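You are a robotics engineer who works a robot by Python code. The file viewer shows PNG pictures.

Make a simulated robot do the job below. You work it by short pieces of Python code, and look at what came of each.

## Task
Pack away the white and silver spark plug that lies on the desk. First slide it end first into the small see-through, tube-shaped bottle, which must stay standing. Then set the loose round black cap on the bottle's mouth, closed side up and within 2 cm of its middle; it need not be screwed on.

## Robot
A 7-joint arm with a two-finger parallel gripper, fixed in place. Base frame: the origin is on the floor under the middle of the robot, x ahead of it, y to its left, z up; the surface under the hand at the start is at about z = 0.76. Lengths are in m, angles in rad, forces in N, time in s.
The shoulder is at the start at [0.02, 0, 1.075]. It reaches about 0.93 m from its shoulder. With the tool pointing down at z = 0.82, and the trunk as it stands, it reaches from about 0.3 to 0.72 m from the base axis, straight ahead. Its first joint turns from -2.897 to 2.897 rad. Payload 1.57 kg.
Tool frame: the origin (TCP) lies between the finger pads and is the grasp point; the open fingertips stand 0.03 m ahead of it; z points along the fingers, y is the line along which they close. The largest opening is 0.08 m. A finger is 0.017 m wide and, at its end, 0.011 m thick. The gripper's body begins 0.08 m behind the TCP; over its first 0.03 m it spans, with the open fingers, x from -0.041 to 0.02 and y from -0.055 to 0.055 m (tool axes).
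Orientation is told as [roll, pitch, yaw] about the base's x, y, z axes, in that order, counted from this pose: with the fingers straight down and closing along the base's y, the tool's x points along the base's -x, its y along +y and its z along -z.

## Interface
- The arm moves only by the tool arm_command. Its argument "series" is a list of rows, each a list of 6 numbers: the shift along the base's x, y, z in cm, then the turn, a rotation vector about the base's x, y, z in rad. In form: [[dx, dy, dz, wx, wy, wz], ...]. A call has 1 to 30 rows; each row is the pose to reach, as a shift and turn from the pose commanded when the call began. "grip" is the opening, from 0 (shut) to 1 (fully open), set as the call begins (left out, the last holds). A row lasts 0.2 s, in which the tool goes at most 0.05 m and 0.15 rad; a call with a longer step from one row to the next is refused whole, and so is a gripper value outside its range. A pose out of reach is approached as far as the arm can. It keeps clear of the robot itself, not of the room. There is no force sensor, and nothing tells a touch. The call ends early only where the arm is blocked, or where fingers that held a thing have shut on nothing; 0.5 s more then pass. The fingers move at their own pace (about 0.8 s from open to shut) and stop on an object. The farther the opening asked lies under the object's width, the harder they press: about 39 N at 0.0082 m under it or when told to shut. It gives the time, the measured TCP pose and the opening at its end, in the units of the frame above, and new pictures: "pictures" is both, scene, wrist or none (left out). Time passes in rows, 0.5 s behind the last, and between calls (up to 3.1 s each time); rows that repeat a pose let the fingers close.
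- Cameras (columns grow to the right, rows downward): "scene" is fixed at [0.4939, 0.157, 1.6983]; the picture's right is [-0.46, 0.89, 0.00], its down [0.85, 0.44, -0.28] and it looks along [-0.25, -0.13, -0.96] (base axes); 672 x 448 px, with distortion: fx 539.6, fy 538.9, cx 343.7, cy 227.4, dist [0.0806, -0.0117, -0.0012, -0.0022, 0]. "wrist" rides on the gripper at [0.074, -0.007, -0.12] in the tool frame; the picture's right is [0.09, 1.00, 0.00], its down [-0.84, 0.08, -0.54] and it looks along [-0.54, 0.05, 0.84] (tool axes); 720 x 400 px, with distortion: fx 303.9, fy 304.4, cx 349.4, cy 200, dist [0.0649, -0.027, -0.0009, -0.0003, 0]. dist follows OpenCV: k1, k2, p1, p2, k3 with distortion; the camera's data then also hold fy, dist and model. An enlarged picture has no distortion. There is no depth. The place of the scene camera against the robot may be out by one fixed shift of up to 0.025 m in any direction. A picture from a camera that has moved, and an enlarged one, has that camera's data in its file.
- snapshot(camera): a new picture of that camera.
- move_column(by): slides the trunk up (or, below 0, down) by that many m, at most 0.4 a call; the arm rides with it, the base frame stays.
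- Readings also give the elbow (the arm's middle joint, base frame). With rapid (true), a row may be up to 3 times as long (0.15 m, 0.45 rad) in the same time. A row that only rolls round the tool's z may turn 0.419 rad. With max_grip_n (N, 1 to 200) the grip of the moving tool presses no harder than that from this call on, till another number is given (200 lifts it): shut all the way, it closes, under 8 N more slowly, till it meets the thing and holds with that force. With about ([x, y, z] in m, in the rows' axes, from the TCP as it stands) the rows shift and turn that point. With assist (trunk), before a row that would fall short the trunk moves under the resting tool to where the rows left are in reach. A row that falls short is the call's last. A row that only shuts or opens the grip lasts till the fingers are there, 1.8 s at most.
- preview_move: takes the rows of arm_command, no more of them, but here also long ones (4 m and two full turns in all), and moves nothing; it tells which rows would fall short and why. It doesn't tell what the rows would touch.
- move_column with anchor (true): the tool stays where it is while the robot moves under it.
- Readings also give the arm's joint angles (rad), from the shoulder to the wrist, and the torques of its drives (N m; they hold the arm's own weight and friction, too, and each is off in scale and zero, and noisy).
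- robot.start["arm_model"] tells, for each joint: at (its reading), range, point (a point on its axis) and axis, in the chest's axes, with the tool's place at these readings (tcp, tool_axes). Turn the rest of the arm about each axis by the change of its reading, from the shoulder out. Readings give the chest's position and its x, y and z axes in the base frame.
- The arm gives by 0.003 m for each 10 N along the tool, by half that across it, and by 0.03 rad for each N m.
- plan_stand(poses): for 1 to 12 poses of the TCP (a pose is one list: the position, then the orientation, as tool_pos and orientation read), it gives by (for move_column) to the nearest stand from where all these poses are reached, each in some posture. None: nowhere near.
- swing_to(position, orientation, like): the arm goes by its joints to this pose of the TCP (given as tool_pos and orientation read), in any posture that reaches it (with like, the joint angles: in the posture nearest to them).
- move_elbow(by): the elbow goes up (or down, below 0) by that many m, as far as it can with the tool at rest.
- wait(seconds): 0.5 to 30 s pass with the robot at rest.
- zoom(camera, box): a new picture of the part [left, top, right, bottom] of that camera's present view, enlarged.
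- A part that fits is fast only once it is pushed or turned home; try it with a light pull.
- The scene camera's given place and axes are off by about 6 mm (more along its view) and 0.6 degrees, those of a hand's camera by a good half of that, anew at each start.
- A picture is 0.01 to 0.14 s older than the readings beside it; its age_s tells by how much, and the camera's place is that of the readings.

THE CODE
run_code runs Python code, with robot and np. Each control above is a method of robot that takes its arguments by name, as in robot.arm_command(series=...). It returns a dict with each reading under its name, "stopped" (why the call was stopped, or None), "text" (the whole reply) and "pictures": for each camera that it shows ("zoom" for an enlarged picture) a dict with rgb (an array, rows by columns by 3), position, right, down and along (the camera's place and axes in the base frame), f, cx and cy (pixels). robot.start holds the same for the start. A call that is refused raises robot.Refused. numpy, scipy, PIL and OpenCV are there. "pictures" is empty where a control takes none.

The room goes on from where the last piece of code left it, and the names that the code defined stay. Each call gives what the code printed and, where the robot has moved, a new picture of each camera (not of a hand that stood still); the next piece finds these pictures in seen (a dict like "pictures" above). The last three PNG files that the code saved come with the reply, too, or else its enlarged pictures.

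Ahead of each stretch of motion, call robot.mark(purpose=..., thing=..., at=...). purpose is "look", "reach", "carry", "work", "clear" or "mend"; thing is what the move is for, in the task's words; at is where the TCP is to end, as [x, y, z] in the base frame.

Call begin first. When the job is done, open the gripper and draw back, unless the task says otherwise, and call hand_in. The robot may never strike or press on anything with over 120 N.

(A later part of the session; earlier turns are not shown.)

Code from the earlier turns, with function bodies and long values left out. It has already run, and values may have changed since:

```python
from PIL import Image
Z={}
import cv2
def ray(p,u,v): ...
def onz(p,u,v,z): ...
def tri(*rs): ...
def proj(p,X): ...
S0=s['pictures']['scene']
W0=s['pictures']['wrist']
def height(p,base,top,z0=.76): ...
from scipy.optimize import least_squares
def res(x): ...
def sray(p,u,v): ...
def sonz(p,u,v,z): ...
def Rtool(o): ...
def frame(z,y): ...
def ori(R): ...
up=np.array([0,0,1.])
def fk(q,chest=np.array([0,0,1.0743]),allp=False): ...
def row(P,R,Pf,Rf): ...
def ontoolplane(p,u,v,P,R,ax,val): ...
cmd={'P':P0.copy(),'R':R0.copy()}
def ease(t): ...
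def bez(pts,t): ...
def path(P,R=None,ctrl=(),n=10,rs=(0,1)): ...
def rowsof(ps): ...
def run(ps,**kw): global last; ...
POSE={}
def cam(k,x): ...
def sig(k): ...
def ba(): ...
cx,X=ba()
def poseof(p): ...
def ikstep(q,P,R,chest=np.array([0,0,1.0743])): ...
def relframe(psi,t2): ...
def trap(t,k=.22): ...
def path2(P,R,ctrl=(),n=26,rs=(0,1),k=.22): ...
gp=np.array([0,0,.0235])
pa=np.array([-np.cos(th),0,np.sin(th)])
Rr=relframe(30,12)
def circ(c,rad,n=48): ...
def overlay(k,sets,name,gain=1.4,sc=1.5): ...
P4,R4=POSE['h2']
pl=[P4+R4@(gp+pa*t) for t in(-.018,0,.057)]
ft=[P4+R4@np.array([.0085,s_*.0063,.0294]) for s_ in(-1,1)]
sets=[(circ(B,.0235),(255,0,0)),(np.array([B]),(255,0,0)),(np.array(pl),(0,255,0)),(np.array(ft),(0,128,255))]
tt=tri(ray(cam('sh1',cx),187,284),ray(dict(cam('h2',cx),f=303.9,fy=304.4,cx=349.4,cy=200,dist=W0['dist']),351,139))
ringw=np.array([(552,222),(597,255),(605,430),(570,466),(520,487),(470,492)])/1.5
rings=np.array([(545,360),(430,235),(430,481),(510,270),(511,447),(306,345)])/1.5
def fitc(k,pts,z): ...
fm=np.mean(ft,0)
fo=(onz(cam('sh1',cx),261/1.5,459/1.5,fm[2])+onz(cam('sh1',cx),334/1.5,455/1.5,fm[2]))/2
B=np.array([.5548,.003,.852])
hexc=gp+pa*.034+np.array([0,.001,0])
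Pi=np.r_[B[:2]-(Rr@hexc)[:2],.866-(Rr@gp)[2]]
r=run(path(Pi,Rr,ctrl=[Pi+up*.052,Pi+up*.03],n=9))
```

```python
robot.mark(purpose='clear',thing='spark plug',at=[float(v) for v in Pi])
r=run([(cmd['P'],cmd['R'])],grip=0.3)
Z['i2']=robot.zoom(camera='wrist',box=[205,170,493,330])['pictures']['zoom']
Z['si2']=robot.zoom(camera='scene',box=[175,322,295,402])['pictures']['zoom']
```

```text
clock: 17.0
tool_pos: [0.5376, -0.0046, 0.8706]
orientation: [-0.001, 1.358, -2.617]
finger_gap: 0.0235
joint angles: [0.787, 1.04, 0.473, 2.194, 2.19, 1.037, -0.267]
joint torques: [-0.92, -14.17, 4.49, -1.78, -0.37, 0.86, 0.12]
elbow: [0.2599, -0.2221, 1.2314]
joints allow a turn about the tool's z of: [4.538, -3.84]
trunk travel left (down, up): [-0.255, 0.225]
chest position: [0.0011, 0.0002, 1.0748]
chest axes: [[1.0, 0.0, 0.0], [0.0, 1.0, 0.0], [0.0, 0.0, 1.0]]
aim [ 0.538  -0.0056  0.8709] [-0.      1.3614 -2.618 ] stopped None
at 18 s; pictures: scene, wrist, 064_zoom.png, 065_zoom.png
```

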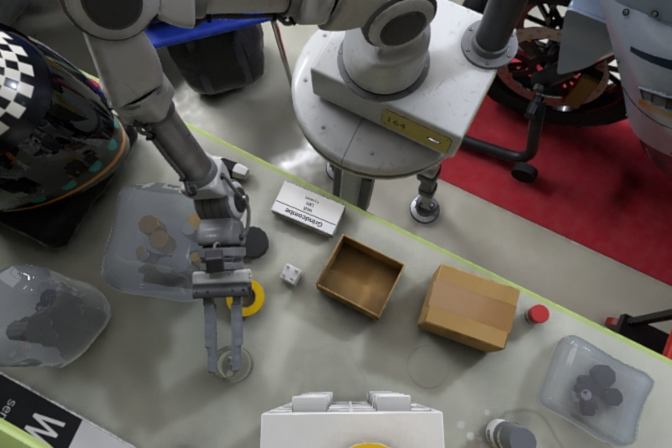

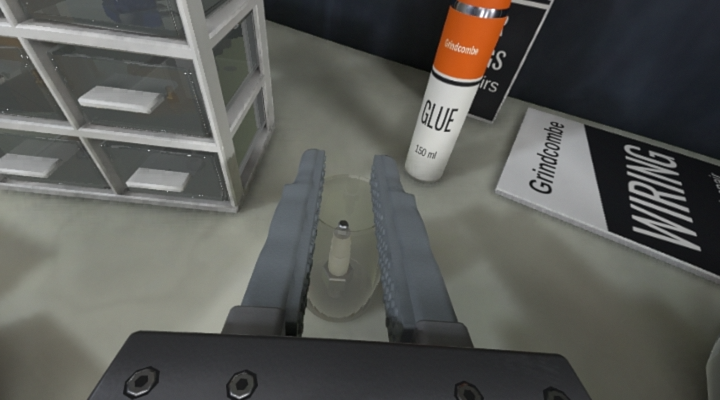

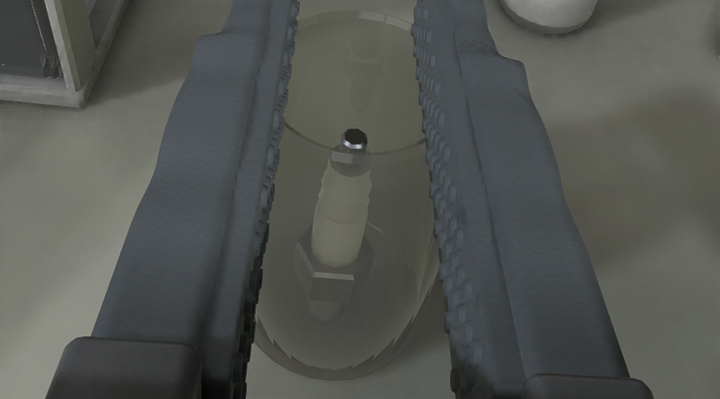

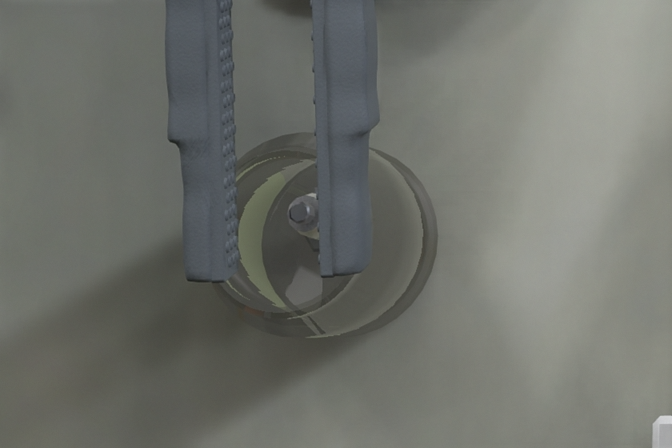

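```python
capv=[(338,115),(382,126),(416,155),(433,198),(430,241),(406,281),(368,306),(322,316),(278,305),(243,276),(226,235),(230,190),(252,150),(292,123)]
print('cap vertex',[tri(ray(cam('cap',cx),*capv[i]),ray(cam('wcap',cx),*w)) for i,w in((6,(209,102)),(7,(172,108)),(8,(133,96)))])
print([tri(ray(cam('cap',cx),*capv[i]),ray(cam('wcap',cx),*w)) for i,w in((5,(209,102)),(6,(172,108)),(7,(133,96)))])
for z in(.775,.78,.785):print(z,fitc('cap',capv,z))
C=np.r_[fitc('cap',capv,.78)[0][:2],.78]
Rc=Rtool([0,0,np.radians(-58)])
Pc=np.r_[C[:2],.793];Pch=Pc+up*.075
Ps=cmd['P']
ps=path2(Pch,Rc,ctrl=[Ps+np.array([-.015,-.005,.09]),np.array([.40,-.05,.96]),Pch+up*.06],n=22,rs=(.1,.95),k=.2)
q=np.array(r['joint angles'])
HP=[[0,.05,.03],[0,-.05,.03],[-.045,.02,-.08],[-.045,-.02,-.08],[0,.055,-.08],[0,-.055,-.08],[.09,.03,-.12],[.09,-.04,-.12]]
for P_,R_ in ps:
    W=np.array([P_+R_@np.array(h) for h in HP]);q,e=ikstep(q,P_,R_)
    print(P_.round(3),W[0].round(3),W[1].round(3),W[2:,2].min().round(3),q.round(2))
rw=np.array(rowsof(ps));print(np.linalg.norm(np.diff(rw[:,:3],axis=0),axis=1).max(),np.linalg.norm(np.diff(rw[:,3:],axis=0),axis=1).max())
print(robot.preview_move(series=rowsof(ps+[(Pc,Rc)]))['text'])
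```

```text
cap vertex [(array([ 0.3809, -0.0522,  0.8123]), [0.0003234508386452099, 0.00032345083864519753]), (array([ 0.3863, -0.0641,  0.8101]), [0.0025642544921942994, 0.002564254492194304]), (array([ 0.3865, -0.0792,  0.803 ]), [0.004664477706994467, 0.004664477706994385])]
[(array([ 0.3758, -0.0384,  0.8403]), [0.0024110828086012933, 0.0024110828086013805]), (array([ 0.3822, -0.0473,  0.8392]), [0.0023744972388796506, 0.002374497238879687]), (array([ 0.3849, -0.0619,  0.8287]), [0.006897216359627127, 0.006897216359627108])]
0.775 (array([ 0.3579, -0.0842,  0.0291]), np.float64(0.0003197514180945833))
0.78 (array([ 0.3587, -0.0828,  0.0289]), np.float64(0.00031803985771248003))
0.785 (array([ 0.3594, -0.0815,  0.0288]), np.float64(0.00031632838685093784))
[ 0.537 -0.006  0.874] [ 0.588 -0.034  0.868] [0.538 0.052 0.868] 0.846 [ 0.79  1.03  0.48  2.2   2.19  1.04 -0.26]
[ 0.535 -0.006  0.882] [ 0.586 -0.035  0.876] [0.536 0.052 0.876] 0.855 [ 0.8   1.    0.48  2.22  2.19  1.03 -0.25]
[ 0.53  -0.008  0.894] [ 0.581 -0.036  0.888] [0.53  0.05  0.888] 0.867 [ 0.81  0.96  0.49  2.24  2.18  1.02 -0.23]
[ 0.522 -0.011  0.908] [ 0.573 -0.038  0.902] [0.52  0.047 0.899] 0.883 [ 0.83  0.89  0.49  2.27  2.14  0.99 -0.2 ]
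[ 0.511 -0.015  0.919] [ 0.563 -0.039  0.914] [0.505 0.042 0.907] 0.897 [ 0.85  0.82  0.48  2.29  2.05  0.93 -0.16]
[ 0.498 -0.019  0.928] [ 0.552 -0.04   0.924] [0.488 0.036 0.911] 0.911 [ 0.87  0.74  0.47  2.29  1.92  0.87 -0.09]
[ 0.484 -0.024  0.934] [ 0.54  -0.04   0.931] [0.469 0.028 0.913] 0.924 [ 0.88  0.66  0.46  2.29  1.77  0.81 -0.01]
[ 0.47  -0.03   0.939] [ 0.527 -0.041  0.935] [0.449 0.018 0.913] 0.936 [0.88 0.6  0.44 2.28 1.6  0.77 0.08]
[ 0.455 -0.036  0.941] [ 0.513 -0.042  0.937] [0.43  0.008 0.911] 0.946 [0.87 0.54 0.42 2.27 1.43 0.74 0.16]
[ 0.44  -0.042  0.942] [ 0.498 -0.044  0.937] [ 0.411 -0.004  0.909] 0.955 [0.85 0.49 0.38 2.27 1.27 0.73 0.23]
[ 0.426 -0.048  0.941] [ 0.484 -0.045  0.934] [ 0.393 -0.016  0.905] 0.963 [0.82 0.44 0.35 2.26 1.12 0.71 0.29]
[ 0.413 -0.053  0.938] [ 0.471 -0.046  0.93 ] [ 0.377 -0.028  0.901] 0.969 [0.78 0.41 0.32 2.25 0.98 0.7  0.33]
[ 0.401 -0.059  0.934] [ 0.458 -0.048  0.924] [ 0.362 -0.041  0.895] 0.973 [0.74 0.38 0.28 2.25 0.85 0.68 0.38]
[ 0.391 -0.064  0.929] [ 0.445 -0.05   0.916] [ 0.349 -0.054  0.89 ] 0.976 [0.69 0.36 0.25 2.25 0.71 0.66 0.42]
[ 0.381 -0.069  0.922] [ 0.434 -0.051  0.906] [ 0.338 -0.066  0.883] 0.977 [0.62 0.35 0.22 2.26 0.58 0.63 0.47]
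[ 0.373 -0.074  0.914] [ 0.424 -0.052  0.895] [ 0.329 -0.078  0.877] 0.977 [0.55 0.34 0.18 2.26 0.45 0.59 0.52]
[ 0.367 -0.077  0.905] [ 0.416 -0.054  0.883] [ 0.323 -0.089  0.87 ] 0.974 [0.47 0.34 0.14 2.27 0.3  0.55 0.59]
[ 0.363 -0.08   0.895] [ 0.409 -0.055  0.869] [ 0.319 -0.099  0.862] 0.97 [0.38 0.36 0.08 2.28 0.17 0.51 0.67]
[ 0.36  -0.082  0.885] [ 0.404 -0.056  0.856] [ 0.317 -0.105  0.853] 0.962 [0.3  0.38 0.04 2.29 0.07 0.47 0.72]
[ 0.359 -0.083  0.876] [ 0.402 -0.056  0.846] [ 0.316 -0.108  0.845] 0.955 [0.25 0.4  0.01 2.3  0.02 0.45 0.76]
[ 0.359 -0.083  0.87 ] [ 0.401 -0.056  0.84 ] [ 0.316 -0.109  0.84 ] 0.95 [ 0.24  0.41 -0.    2.3   0.    0.43  0.77]
[ 0.359 -0.083  0.868] [ 0.401 -0.056  0.838] [ 0.316 -0.109  0.838] 0.948 [ 0.24  0.42 -0.    2.3   0.    0.42  0.77]
1.6500276469756472 0.13376153744997188
every row is in reach
at 18 s; pictures: scene, wrist
```

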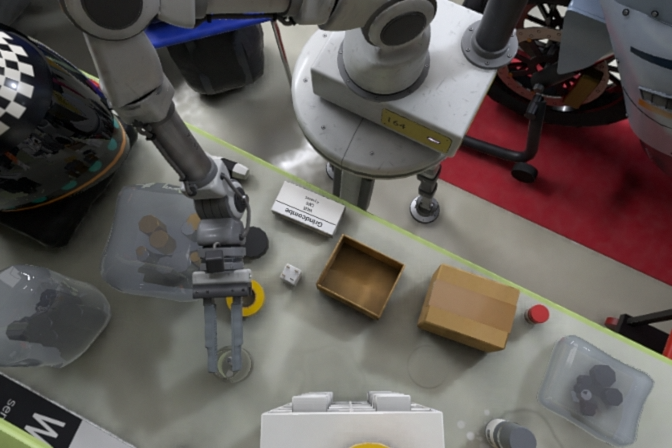

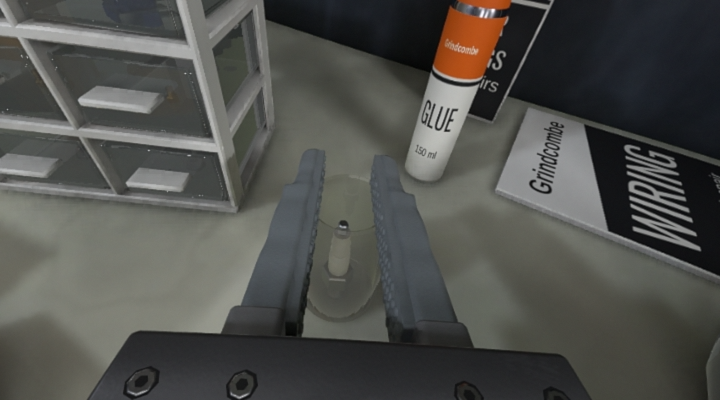

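```python
Pch=Pc+up*.08+np.array([0,.002,0])
ps=path2(Pch,Rc,ctrl=[Ps+np.array([-.015,-.005,.09]),np.array([.40,-.05,.96]),Pch+up*.06],n=22,rs=(.1,.95),k=.2)
robot.mark(purpose='reach',thing='black cap',at=[float(v) for v in Pc])
r=run(ps,grip=1.0)
Z['c1']=robot.zoom(camera='wrist',box=[205,35,493,195])['pictures']['zoom']
Z['sb2']=robot.zoom(camera='scene',box=[180,330,285,400])['pictures']['zoom']
```

```text
clock: 22.4
tool_pos: [0.3589, -0.0812, 0.8739]
orientation: [-0.001, -0.002, -1.012]
finger_gap: 0.0797
joint angles: [0.209, 0.407, -0.024, 2.302, 0.019, 0.431, 0.763]
joint torques: [-1.09, -10.41, 0.69, -4.3, -0.09, -0.12, 0.13]
elbow: [0.1916, -0.0325, 1.3898]
joints allow a turn about the tool's z of: [3.316, -4.887]
trunk travel left (down, up): [-0.255, 0.225]
chest position: [0.0012, 0.0002, 1.0748]
chest axes: [[1.0, 0.0, -0.0001], [0.0, 1.0, 0.0], [0.0001, 0.0, 1.0]]
aim [ 0.3587 -0.0808  0.873 ] [ 0.     -0.     -1.0123] stopped None
at 22 s; pictures: scene, wrist, 070_zoom.png, 071_zoom.png
```

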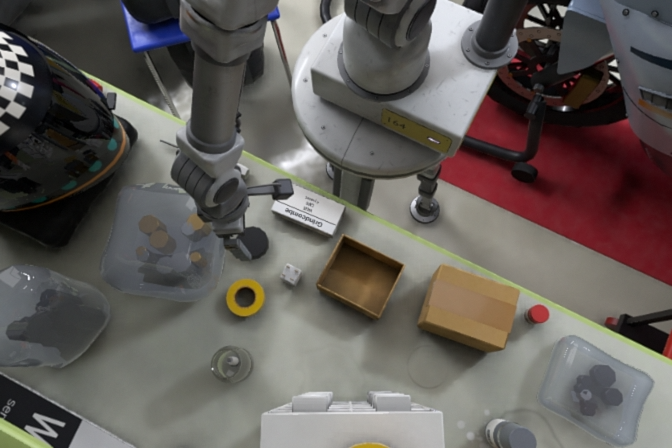

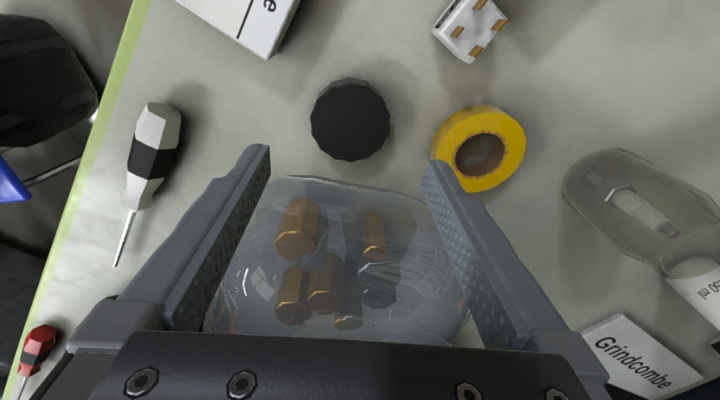

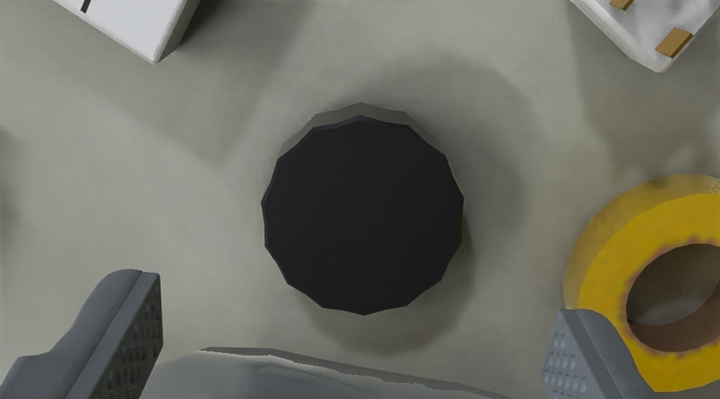

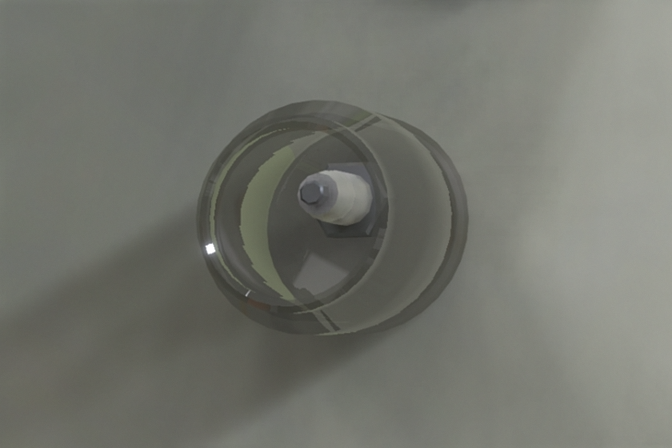

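```python
POSE['c1']=poseof(Z['c1']);print(POSE['c1'][0],ori(POSE['c1'][1]))
capw=[(361,116),(408,126),(445,157),(464,201),(462,245),(442,282),(407,307),(365,315),(322,308),(287,284),(265,247),(261,202),(277,159),(313,128)]
for z in(.772,.776,.78,.785):print(z,fitc('c1',capw,z),fitc('cap',capv,z)[0])
c=cam('c1',cx)
for z in(.776,.78):
    t_=onz(c,361,116,z);print(z,tri((t_,up),ray(c,360,102)))
print('verts ang',[round(np.degrees(np.arctan2(*(onz(c,u,v,.778)[:2]-fitc('c1',capw,.778)[0][:2])[::-1])),1) for u,v in capw])
print('bag edge',[onz(c,u,v,.765) for u,v in((205,348),(275,348),(400,373),(510,397))])
print('bottle shift',onz(cam('sb2',cx),210,248,.852)-onz(cam('bot',cx),210,256,.852))
Z['c2']=robot.zoom(camera='wrist',box=[450,140,720,290])['pictures']['zoom'];POSE['c2']=poseof(Z['c2'])
B2=B+np.array([-.0017,-.0009,0])
overlay('c2',[(circ(B2,.022),(255,0,0)),(circ(np.r_[B2[:2],.7595],.029),(0,255,0))],'a.png')
```

```text
[ 0.3586 -0.0796  0.8747] [-0.0005  0.001  -1.0067]
0.772 (array([ 0.361 , -0.081 ,  0.0302]), np.float64(0.0004762804022157424)) [ 0.3575 -0.085   0.0292]
0.776 (array([ 0.3602, -0.0799,  0.0297]), np.float64(0.0004676526548110481)) [ 0.3581 -0.0839  0.0291]
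0.78 (array([ 0.3594, -0.0788,  0.0291]), np.float64(0.00045902490677266275)) [ 0.3587 -0.0828  0.0289]
0.785 (array([ 0.3583, -0.0775,  0.0285]), np.float64(0.00044824022337989697)) [ 0.3594 -0.0815  0.0288]
0.776 (array([ 0.3415, -0.0569,  0.7574]), [0.00018976833632949013, 0.00018976833632953667])
0.78 (array([ 0.341 , -0.0563,  0.7617]), [0.00018626729401917654, 0.0001862672940192267])
verts ang [np.float64(128.7), np.float64(103.4), np.float64(77.4), np.float64(50.5), np.float64(25.1), np.float64(0.5), np.float64(-25.0), np.float64(-50.8), np.float64(-77.3), np.float64(-102.7), np.float64(-128.1), np.float64(-154.3), np.float64(-179.8), np.float64(154.8)]
bag edge [array([ 0.3471, -0.1492,  0.765 ]), array([ 0.3656, -0.1348,  0.765 ]), array([ 0.4046, -0.1166,  0.765 ]), array([ 0.4409, -0.1006,  0.765 ])]
bottle shift [-0.0016 -0.001   0.    ]
at 22 s; pictures: a.png
```

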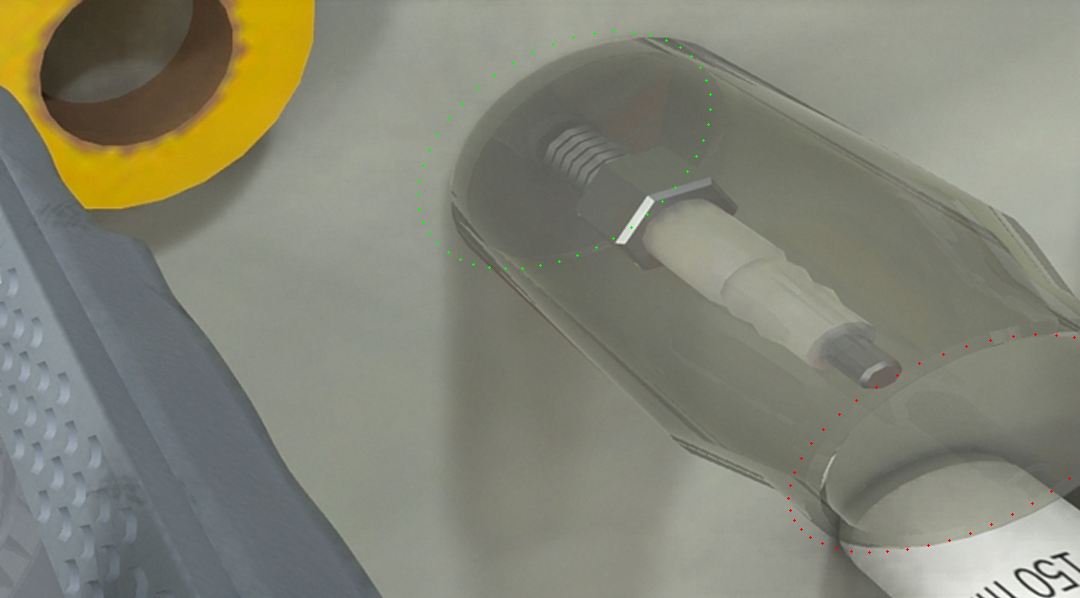

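```python
Rc=Rtool([0,0,np.radians(-52)])
Pc=np.array([.3596,-.0805,.7935])
robot.mark(purpose='reach',thing='black cap',at=[float(v) for v in Pc])
r=run(path(Pc,Rc,n=7))
Z['c3']=robot.zoom(camera='wrist',box=[205,95,493,255])['pictures']['zoom'];POSE['c3']=poseof(Z['c3'])
```

```text
clock: 24.1
tool_pos: [0.3592, -0.0793, 0.7945]
orientation: [0.005, 0.001, -0.906]
finger_gap: 0.0797
joint angles: [0.239, 0.639, 0.009, 2.286, -0.003, 0.213, 0.677]
joint torques: [-0.63, -12.15, 0.93, -2.98, -0.1, -0.13, 0.1]
elbow: [0.2564, -0.056, 1.3422]
joints allow a turn about the tool's z of: [3.491, -4.887]
trunk travel left (down, up): [-0.255, 0.225]
chest position: [0.0012, 0.0002, 1.0748]
chest axes: [[1.0, 0.0, -0.0001], [0.0, 1.0, 0.0], [0.0001, 0.0, 1.0]]
aim [ 0.3596 -0.0805  0.7935] [ 0.      0.     -0.9076] stopped None
at 24 s; pictures: scene, wrist, 075_zoom.png
```

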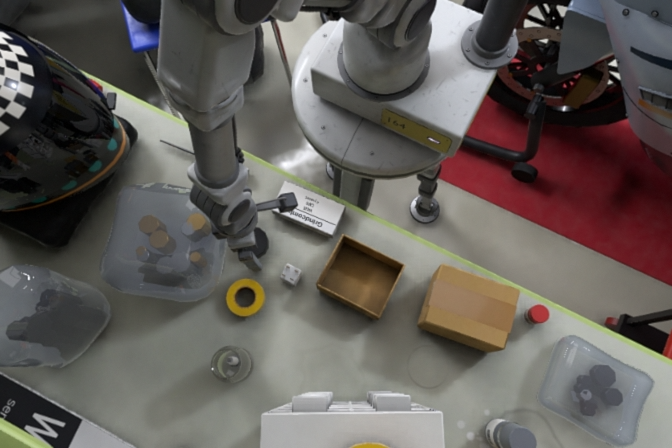

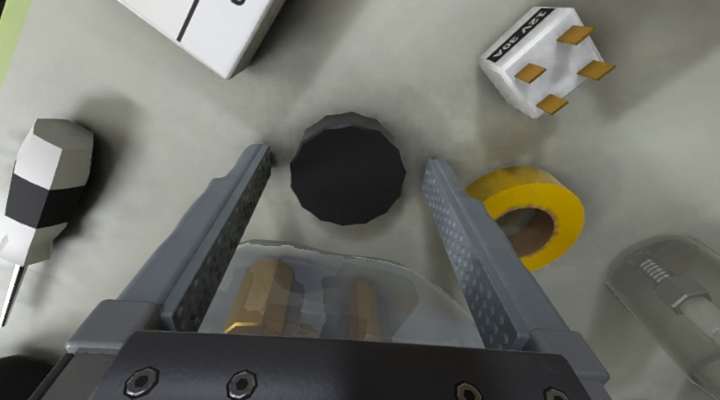

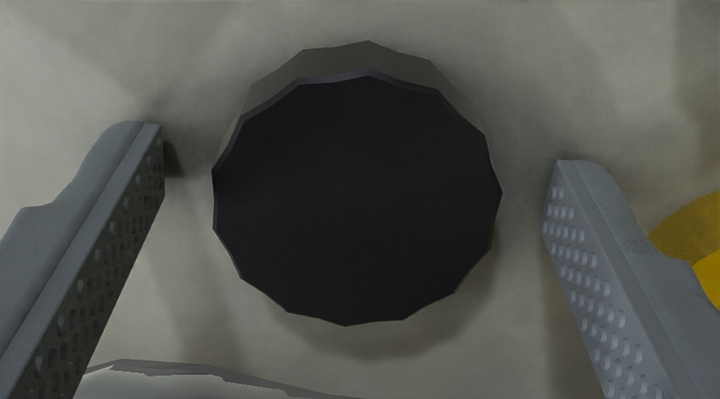

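```python
robot.mark(purpose='reach',thing='black cap',at=[float(v) for v in Pc])
r=run([(cmd['P'],cmd['R'])],grip=0.0,max_grip_n=15)
assert .050<r['finger_gap']<.061
B2=np.array([.5542,.002,.852])
Rp=Rtool([0,0,np.radians(-38)])
Pp=np.r_[B2[:2],.852+.034+.04]
robot.mark(purpose='carry',thing='black cap',at=[float(B2[0]),float(B2[1]),.871])
Ps=cmd['P']
ps=path(Pp,Rp,ctrl=[Ps+up*.09,np.array([.38,-.05,.95]),np.array([.50,-.01,.945])],n=15,rs=(.2,1))
r=run(ps)
Z['k1']=robot.zoom(camera='wrist',box=[187,55,511,235])['pictures']['zoom'];POSE['k1']=poseof(Z['k1'])
Z['k2']=robot.zoom(camera='wrist',box=[280,55,424,135])['pictures']['zoom'];POSE['k2']=poseof(Z['k2'])
Z['sk1']=robot.zoom(camera='scene',box=[175,322,295,402])['pictures']['zoom']
```

```text
clock: 25.7
tool_pos: [0.3592, -0.0793, 0.7945]
orientation: [0.005, 0.001, -0.906]
finger_gap: 0.0569
joint angles: [0.239, 0.639, 0.009, 2.286, -0.003, 0.213, 0.677]
joint torques: [-0.83, -12.19, 0.6, -2.77, -0.11, -0.13, 0.11]
elbow: [0.2564, -0.056, 1.3422]
joints allow a turn about the tool's z of: [3.491, -4.887]
trunk travel left (down, up): [-0.255, 0.225]
chest position: [0.0011, 0.0002, 1.0748]
chest axes: [[1.0, 0.0, 0.0], [0.0, 1.0, 0.0], [0.0, 0.0, 1.0]]
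aim [ 0.3596 -0.0805  0.7935] [ 0.      0.     -0.9076] stopped None
clock: 29.1
tool_pos: [0.5536, 0.003, 0.9269]
orientation: [0.003, 0.001, -0.665]
finger_gap: 0.0571
joint angles: [0.068, 0.661, 0.101, 1.59, -0.075, 0.894, 0.723]
joint torques: [-1.37, -15.55, 1.32, -6.28, -0.17, -0.16, 0.09]
elbow: [0.2694, -0.0119, 1.3383]
joints allow a turn about the tool's z of: [2.967, -4.363]
trunk travel left (down, up): [-0.255, 0.225]
chest position: [-0.0002, -0.0003, 1.0738]
chest axes: [[1.0, 0.0, -0.0001], [0.0, 1.0, 0.0], [0.0001, 0.0, 1.0]]
aim [0.5542 0.002  0.926 ] [ 0.      0.     -0.6632] stopped None
at 29 s; pictures: scene, wrist, 079_zoom.png, 080_zoom.png, 081_zoom.png
```

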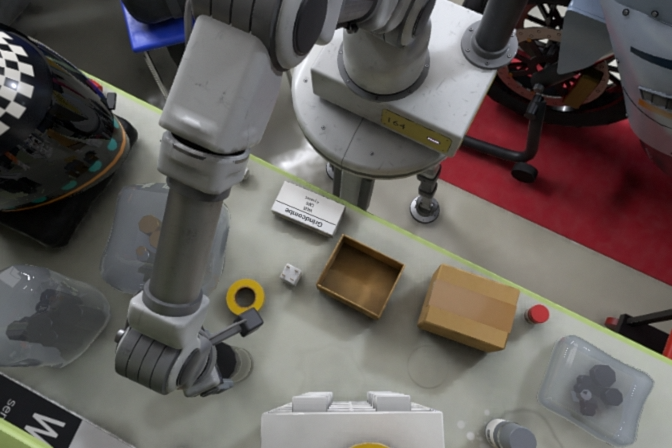

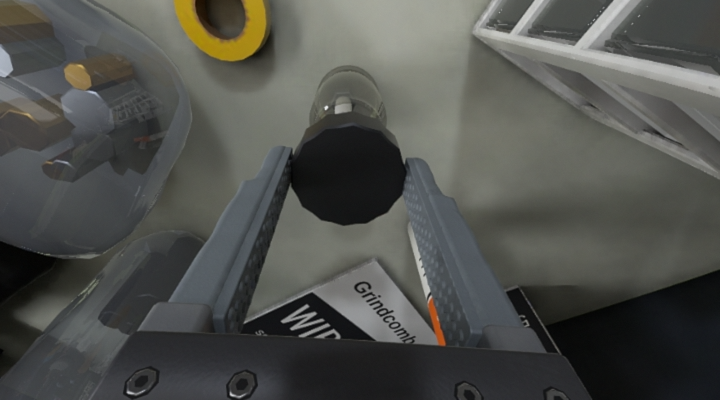

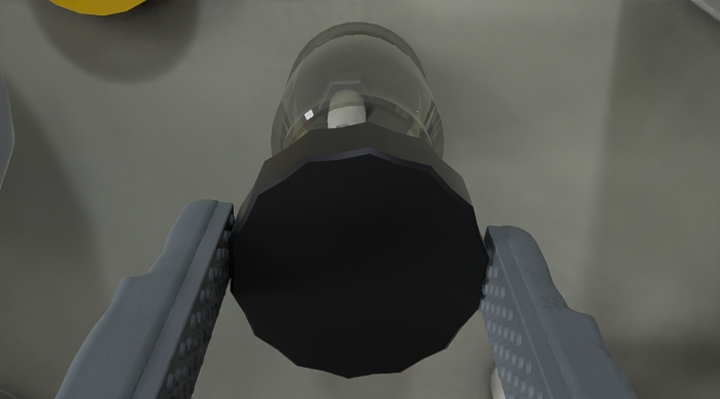

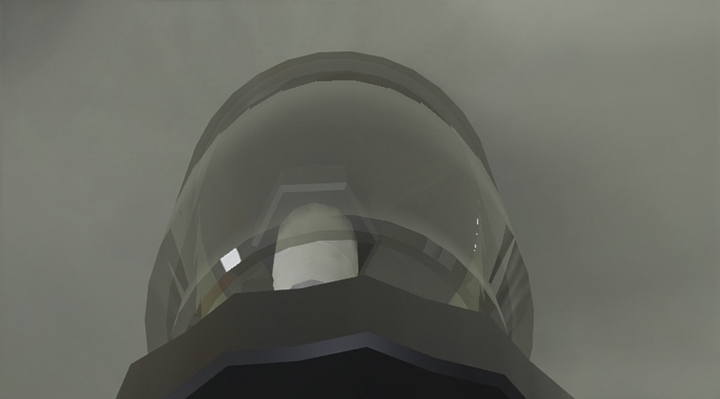

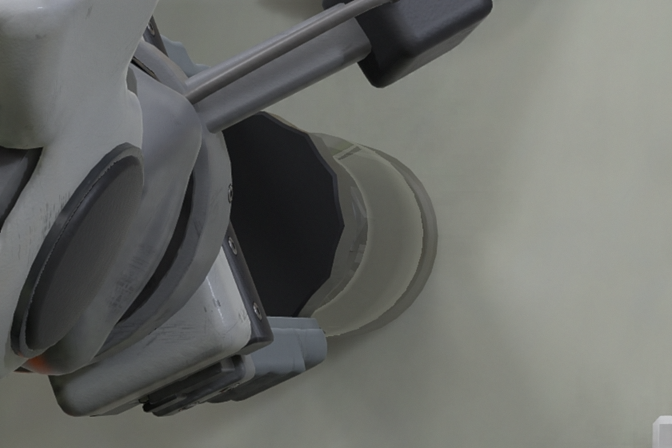

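```python
P5,R5=POSE['k1'];print(P5,ori(R5))
capk=[(369,148),(430,166),(473,206),(488,258),(478,310),(448,349),(403,373),(349,378),(297,365),(255,335),(231,289),(230,237),(253,188),(305,156)]
for dz in(.013,.0155,.018): print('cap',dz,fitc('k1',capk,P5[2]-dz))
rim=[(175,321),(196,283),(220,259),(237,246),(275,226),(358,216),(400,226),(430,238),(470,270),(495,300),(508,330)]
for z in(.848,.852,.856): print('rim',z,fitc('k2',rim,z))
base=[(195,150),(218,110),(250,80),(290,58),(322,51),(352,51),(385,58),(415,71),(445,92),(468,120),(482,148)]
for z in (.7595,.763): print('base',fitc('k2',base,z))
caps=[(263,111),(308,135),(336,177),(344,228),(330,277)]
print('scene cap',fitc('sk1',caps,P5[2]-.0155),'scene rim',fitc('sb2',[(384,214),(293,121),(293,307),(201,214),(358,149),(228,149),(228,280)],.852))
```

```text
[0.5538 0.0025 0.9283] [ 0.0033  0.0047 -0.6609]
cap 0.013 (array([0.553 , 0.0034, 0.0286]), np.float64(0.0005712231224394813))
cap 0.0155 (array([0.5541, 0.0026, 0.0292]), np.float64(0.000582094171039306))
cap 0.018 (array([0.5553, 0.0019, 0.0297]), np.float64(0.0005929652133494848))
rim 0.848 (array([0.5549, 0.0016, 0.0242]), np.float64(0.00011907928669939796))
rim 0.852 (array([0.5537, 0.0025, 0.0237]), np.float64(0.00011668106371313242))
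rim 0.856 (array([0.5524, 0.0033, 0.0232]), np.float64(0.00011428293136013165))
base (array([0.5534, 0.002 , 0.0285]), np.float64(0.00012433213848607808))
base (array([0.5527, 0.0025, 0.0281]), np.float64(0.00012281651353375153))
scene cap (array([ 0.5551, -0.0026,  0.0296]), np.float64(8.063287308989961e-05)) scene rim (array([ 0.5537, -0.0015,  0.0217]), np.float64(0.0005046417463747503))
at 29 s; pictures: none, as the robot has not moved
```

```python
Pd=np.array([.5532,.0024,.8745])
robot.mark(purpose='carry',thing='black cap',at=[float(v) for v in Pd])
r=run(path(Pd,Rp,ctrl=[Pd+up*.02,Pd+up*.01],n=9))
Z['k3']=robot.zoom(camera='wrist',box=[187,55,511,235])['pictures']['zoom'];POSE['k3']=poseof(Z['k3']);print(POSE['k3'][0])
Z['sk3']=robot.zoom(camera='scene',box=[175,322,295,402])['pictures']['zoom']
```

```text
clock: 31.2
tool_pos: [0.5531, 0.0028, 0.8733]
orientation: [0.003, 0.001, -0.665]
finger_gap: 0.0571
joint angles: [0.058, 0.745, 0.089, 1.616, -0.08, 0.782, 0.728]
joint torques: [-0.9, -16.38, 1.08, -5.73, -0.13, -0.13, 0.1]
elbow: [0.2915, -0.0117, 1.3171]
joints allow a turn about the tool's z of: [2.967, -4.363]
trunk travel left (down, up): [-0.255, 0.225]
chest position: [-0.0003, -0.0003, 1.0738]
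chest axes: [[1.0, 0.0, -0.0001], [0.0, 1.0, 0.0], [0.0001, 0.0, 1.0]]
aim [0.5532 0.0024 0.8745] [ 0.      0.     -0.6632] stopped None
[0.552  0.003  0.8746]
at 31 s; pictures: scene, wrist, 084_zoom.png, 085_zoom.png
```

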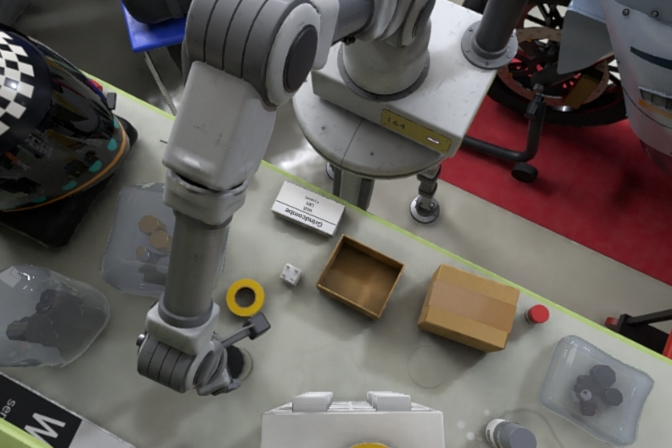

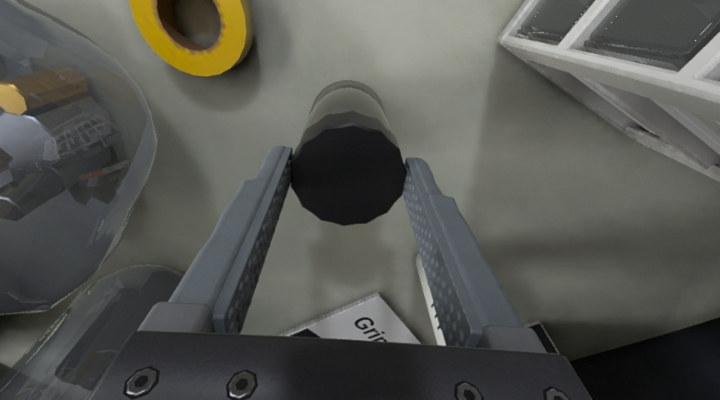

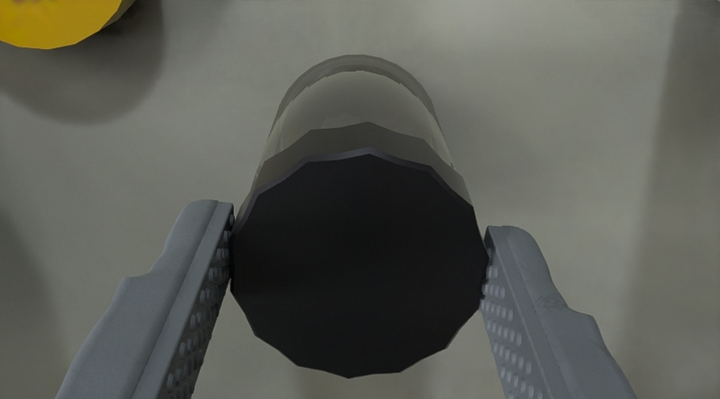

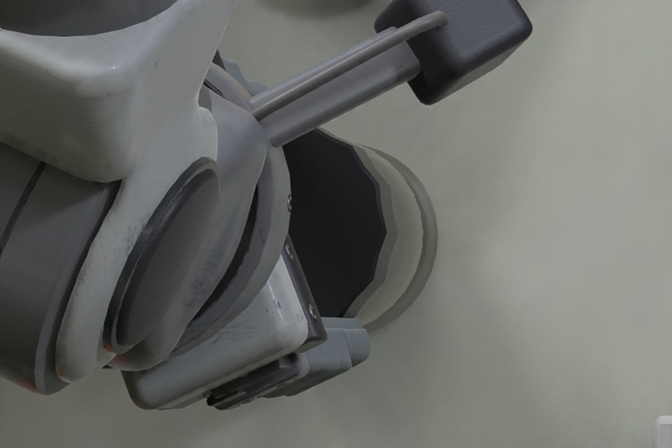

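```python
Pd=np.array([.5532,.0024,.8695])
robot.mark(purpose='carry',thing='black cap',at=[float(v) for v in Pd])
r=run(path(Pd,Rp,n=3))
Z['k4']=robot.zoom(camera='wrist',box=[187,55,511,235])['pictures']['zoom'];POSE['k4']=poseof(Z['k4']);print(POSE['k4'][0])
```

```text
clock: 31.9
tool_pos: [0.5526, 0.0025, 0.8718]
orientation: [0.003, 0.001, -0.665]
finger_gap: 0.0571
joint angles: [0.059, 0.752, 0.089, 1.616, -0.08, 0.777, 0.726]
joint torques: [-0.3, -14.69, 1.11, -5.42, -0.16, -0.26, 0.08]
elbow: [0.2904, -0.0116, 1.3117]
joints allow a turn about the tool's z of: [2.967, -4.363]
trunk travel left (down, up): [-0.255, 0.225]
chest position: [-0.0005, -0.0003, 1.0738]
chest axes: [[1.0, 0.0, 0.0002], [0.0, 1.0, 0.0], [-0.0002, 0.0, 1.0]]
aim [0.5532 0.0024 0.8695] [ 0.      0.     -0.6632] stopped None
[0.5539 0.0022 0.8714]
at 32 s; pictures: scene, wrist, 088_zoom.png
```

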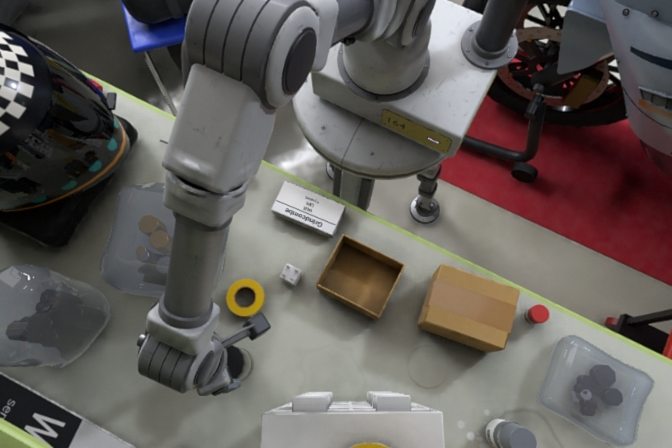

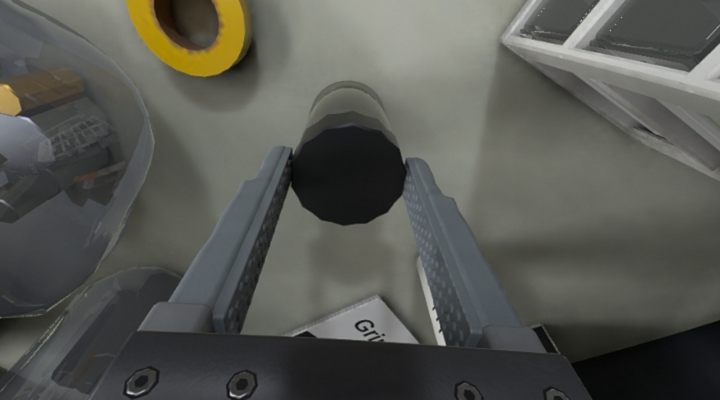

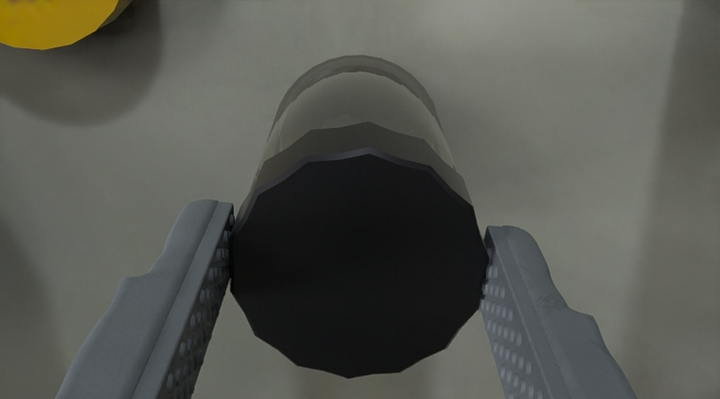

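```python
Pe=np.array([.47,0.0,.98])
robot.mark(purpose='clear',thing='black cap',at=[float(v) for v in Pe])
r=run([(cmd['P'],cmd['R'])],grip=1.0)
assert r['finger_gap']>.075
Ps=cmd['P']
r=run(path(Pe,Rp,ctrl=[Ps+up*.05,Ps+up*.095],n=9))
Z['e1']=robot.zoom(camera='wrist',box=[300,90,516,210])['pictures']['zoom'];POSE['e1']=poseof(Z['e1'])
Z['se1']=robot.zoom(camera='scene',box=[180,330,285,400])['pictures']['zoom']
```

```text
clock: 32.5
tool_pos: [0.5519, 0.0025, 0.8699]
orientation: [-0.001, -0.005, -0.665]
finger_gap: 0.0798
joint angles: [0.052, 0.752, 0.082, 1.62, -0.086, 0.77, 0.733]
joint torques: [-1.16, -17.1, 1.18, -5.54, -0.11, -0.19, 0.12]
elbow: [0.2916, -0.0097, 1.3166]
joints allow a turn about the tool's z of: [2.967, -4.363]
trunk travel left (down, up): [-0.255, 0.225]
chest position: [-0.0003, -0.0003, 1.0737]
chest axes: [[1.0, 0.0, 0.0], [0.0, 1.0, 0.0], [0.0, 0.0, 1.0]]
aim [0.5532 0.0024 0.8695] [ 0.      0.     -0.6632] stopped None
clock: 34.8
tool_pos: [0.4693, 0.0009, 0.9798]
orientation: [0.001, -0.005, -0.665]
finger_gap: 0.0798
joint angles: [0.073, 0.38, 0.093, 1.887, -0.047, 0.871, 0.707]
joint torques: [-0.34, -12.95, 0.93, -5.79, -0.14, -0.06, 0.07]
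elbow: [0.1846, -0.0097, 1.3945]
joints allow a turn about the tool's z of: [3.316, -4.538]
trunk travel left (down, up): [-0.255, 0.225]
chest position: [-0.0003, -0.0003, 1.0738]
chest axes: [[1.0, 0.0, -0.0001], [0.0, 1.0, 0.0], [0.0001, 0.0, 1.0]]
aim [0.47 0.   0.98] [ 0.      0.     -0.6632] stopped None
at 35 s; pictures: scene, wrist, 092_zoom.png, 093_zoom.png
```

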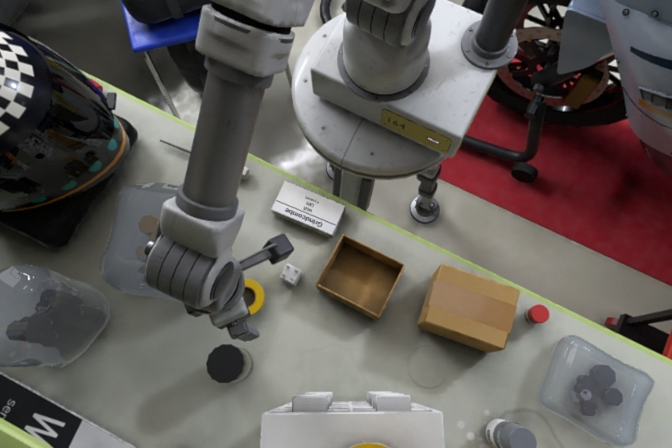

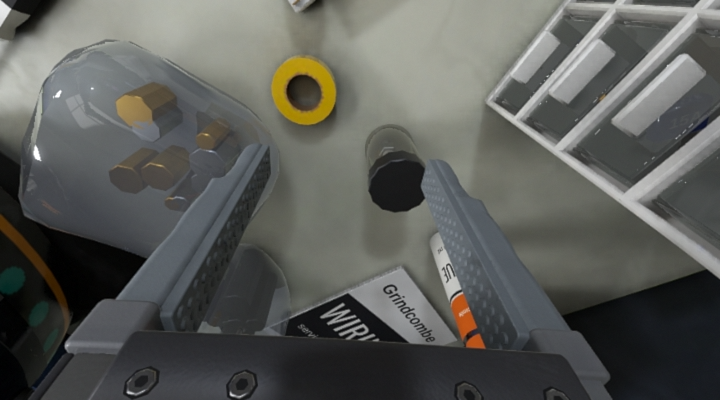

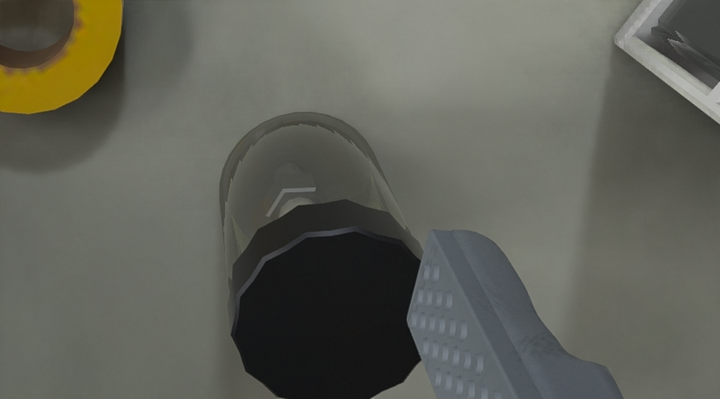

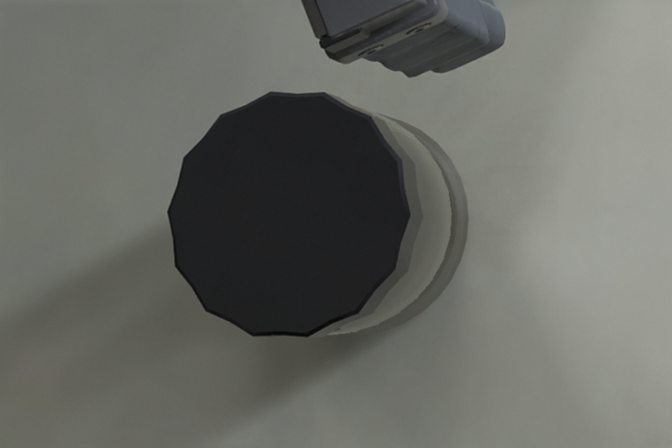

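```python
cv_=[(271,91),(325,92),(372,117),(402,160),(410,212),(394,265),(358,310),(308,337),(253,337),(205,312),(175,266),(167,212),(184,157),(221,114)]
f=fitc('se1',cv_,.856);print(f,'offset from mouth',np.linalg.norm(f[0][:2]-[.5537,-.0015]))
S9=robot.snapshot(camera='scene')['pictures']['scene']
d=np.abs(S9['rgb'].astype(int)-S0['rgb'].astype(int)).max(2)
Image.fromarray(np.clip(d*4,0,255).astype('uint8')).save('c.png')
```

```text
(array([ 0.5538, -0.0015,  0.029 ]), np.float64(0.0004620501648144558)) offset from mouth 0.0001367384701364359
at 35 s; pictures: c.png
```

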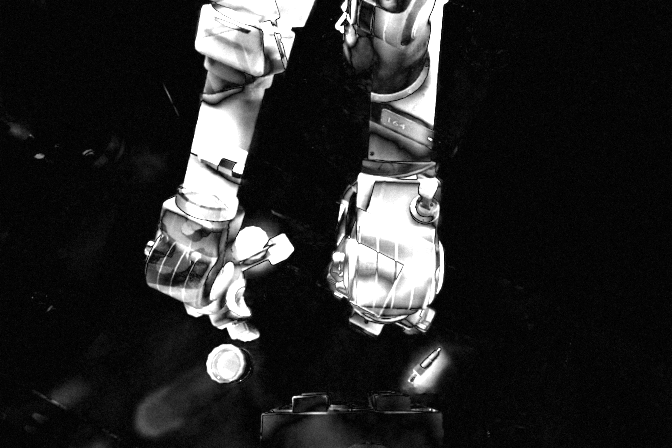

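Request:
hand_in()

```text
Handed in.
```

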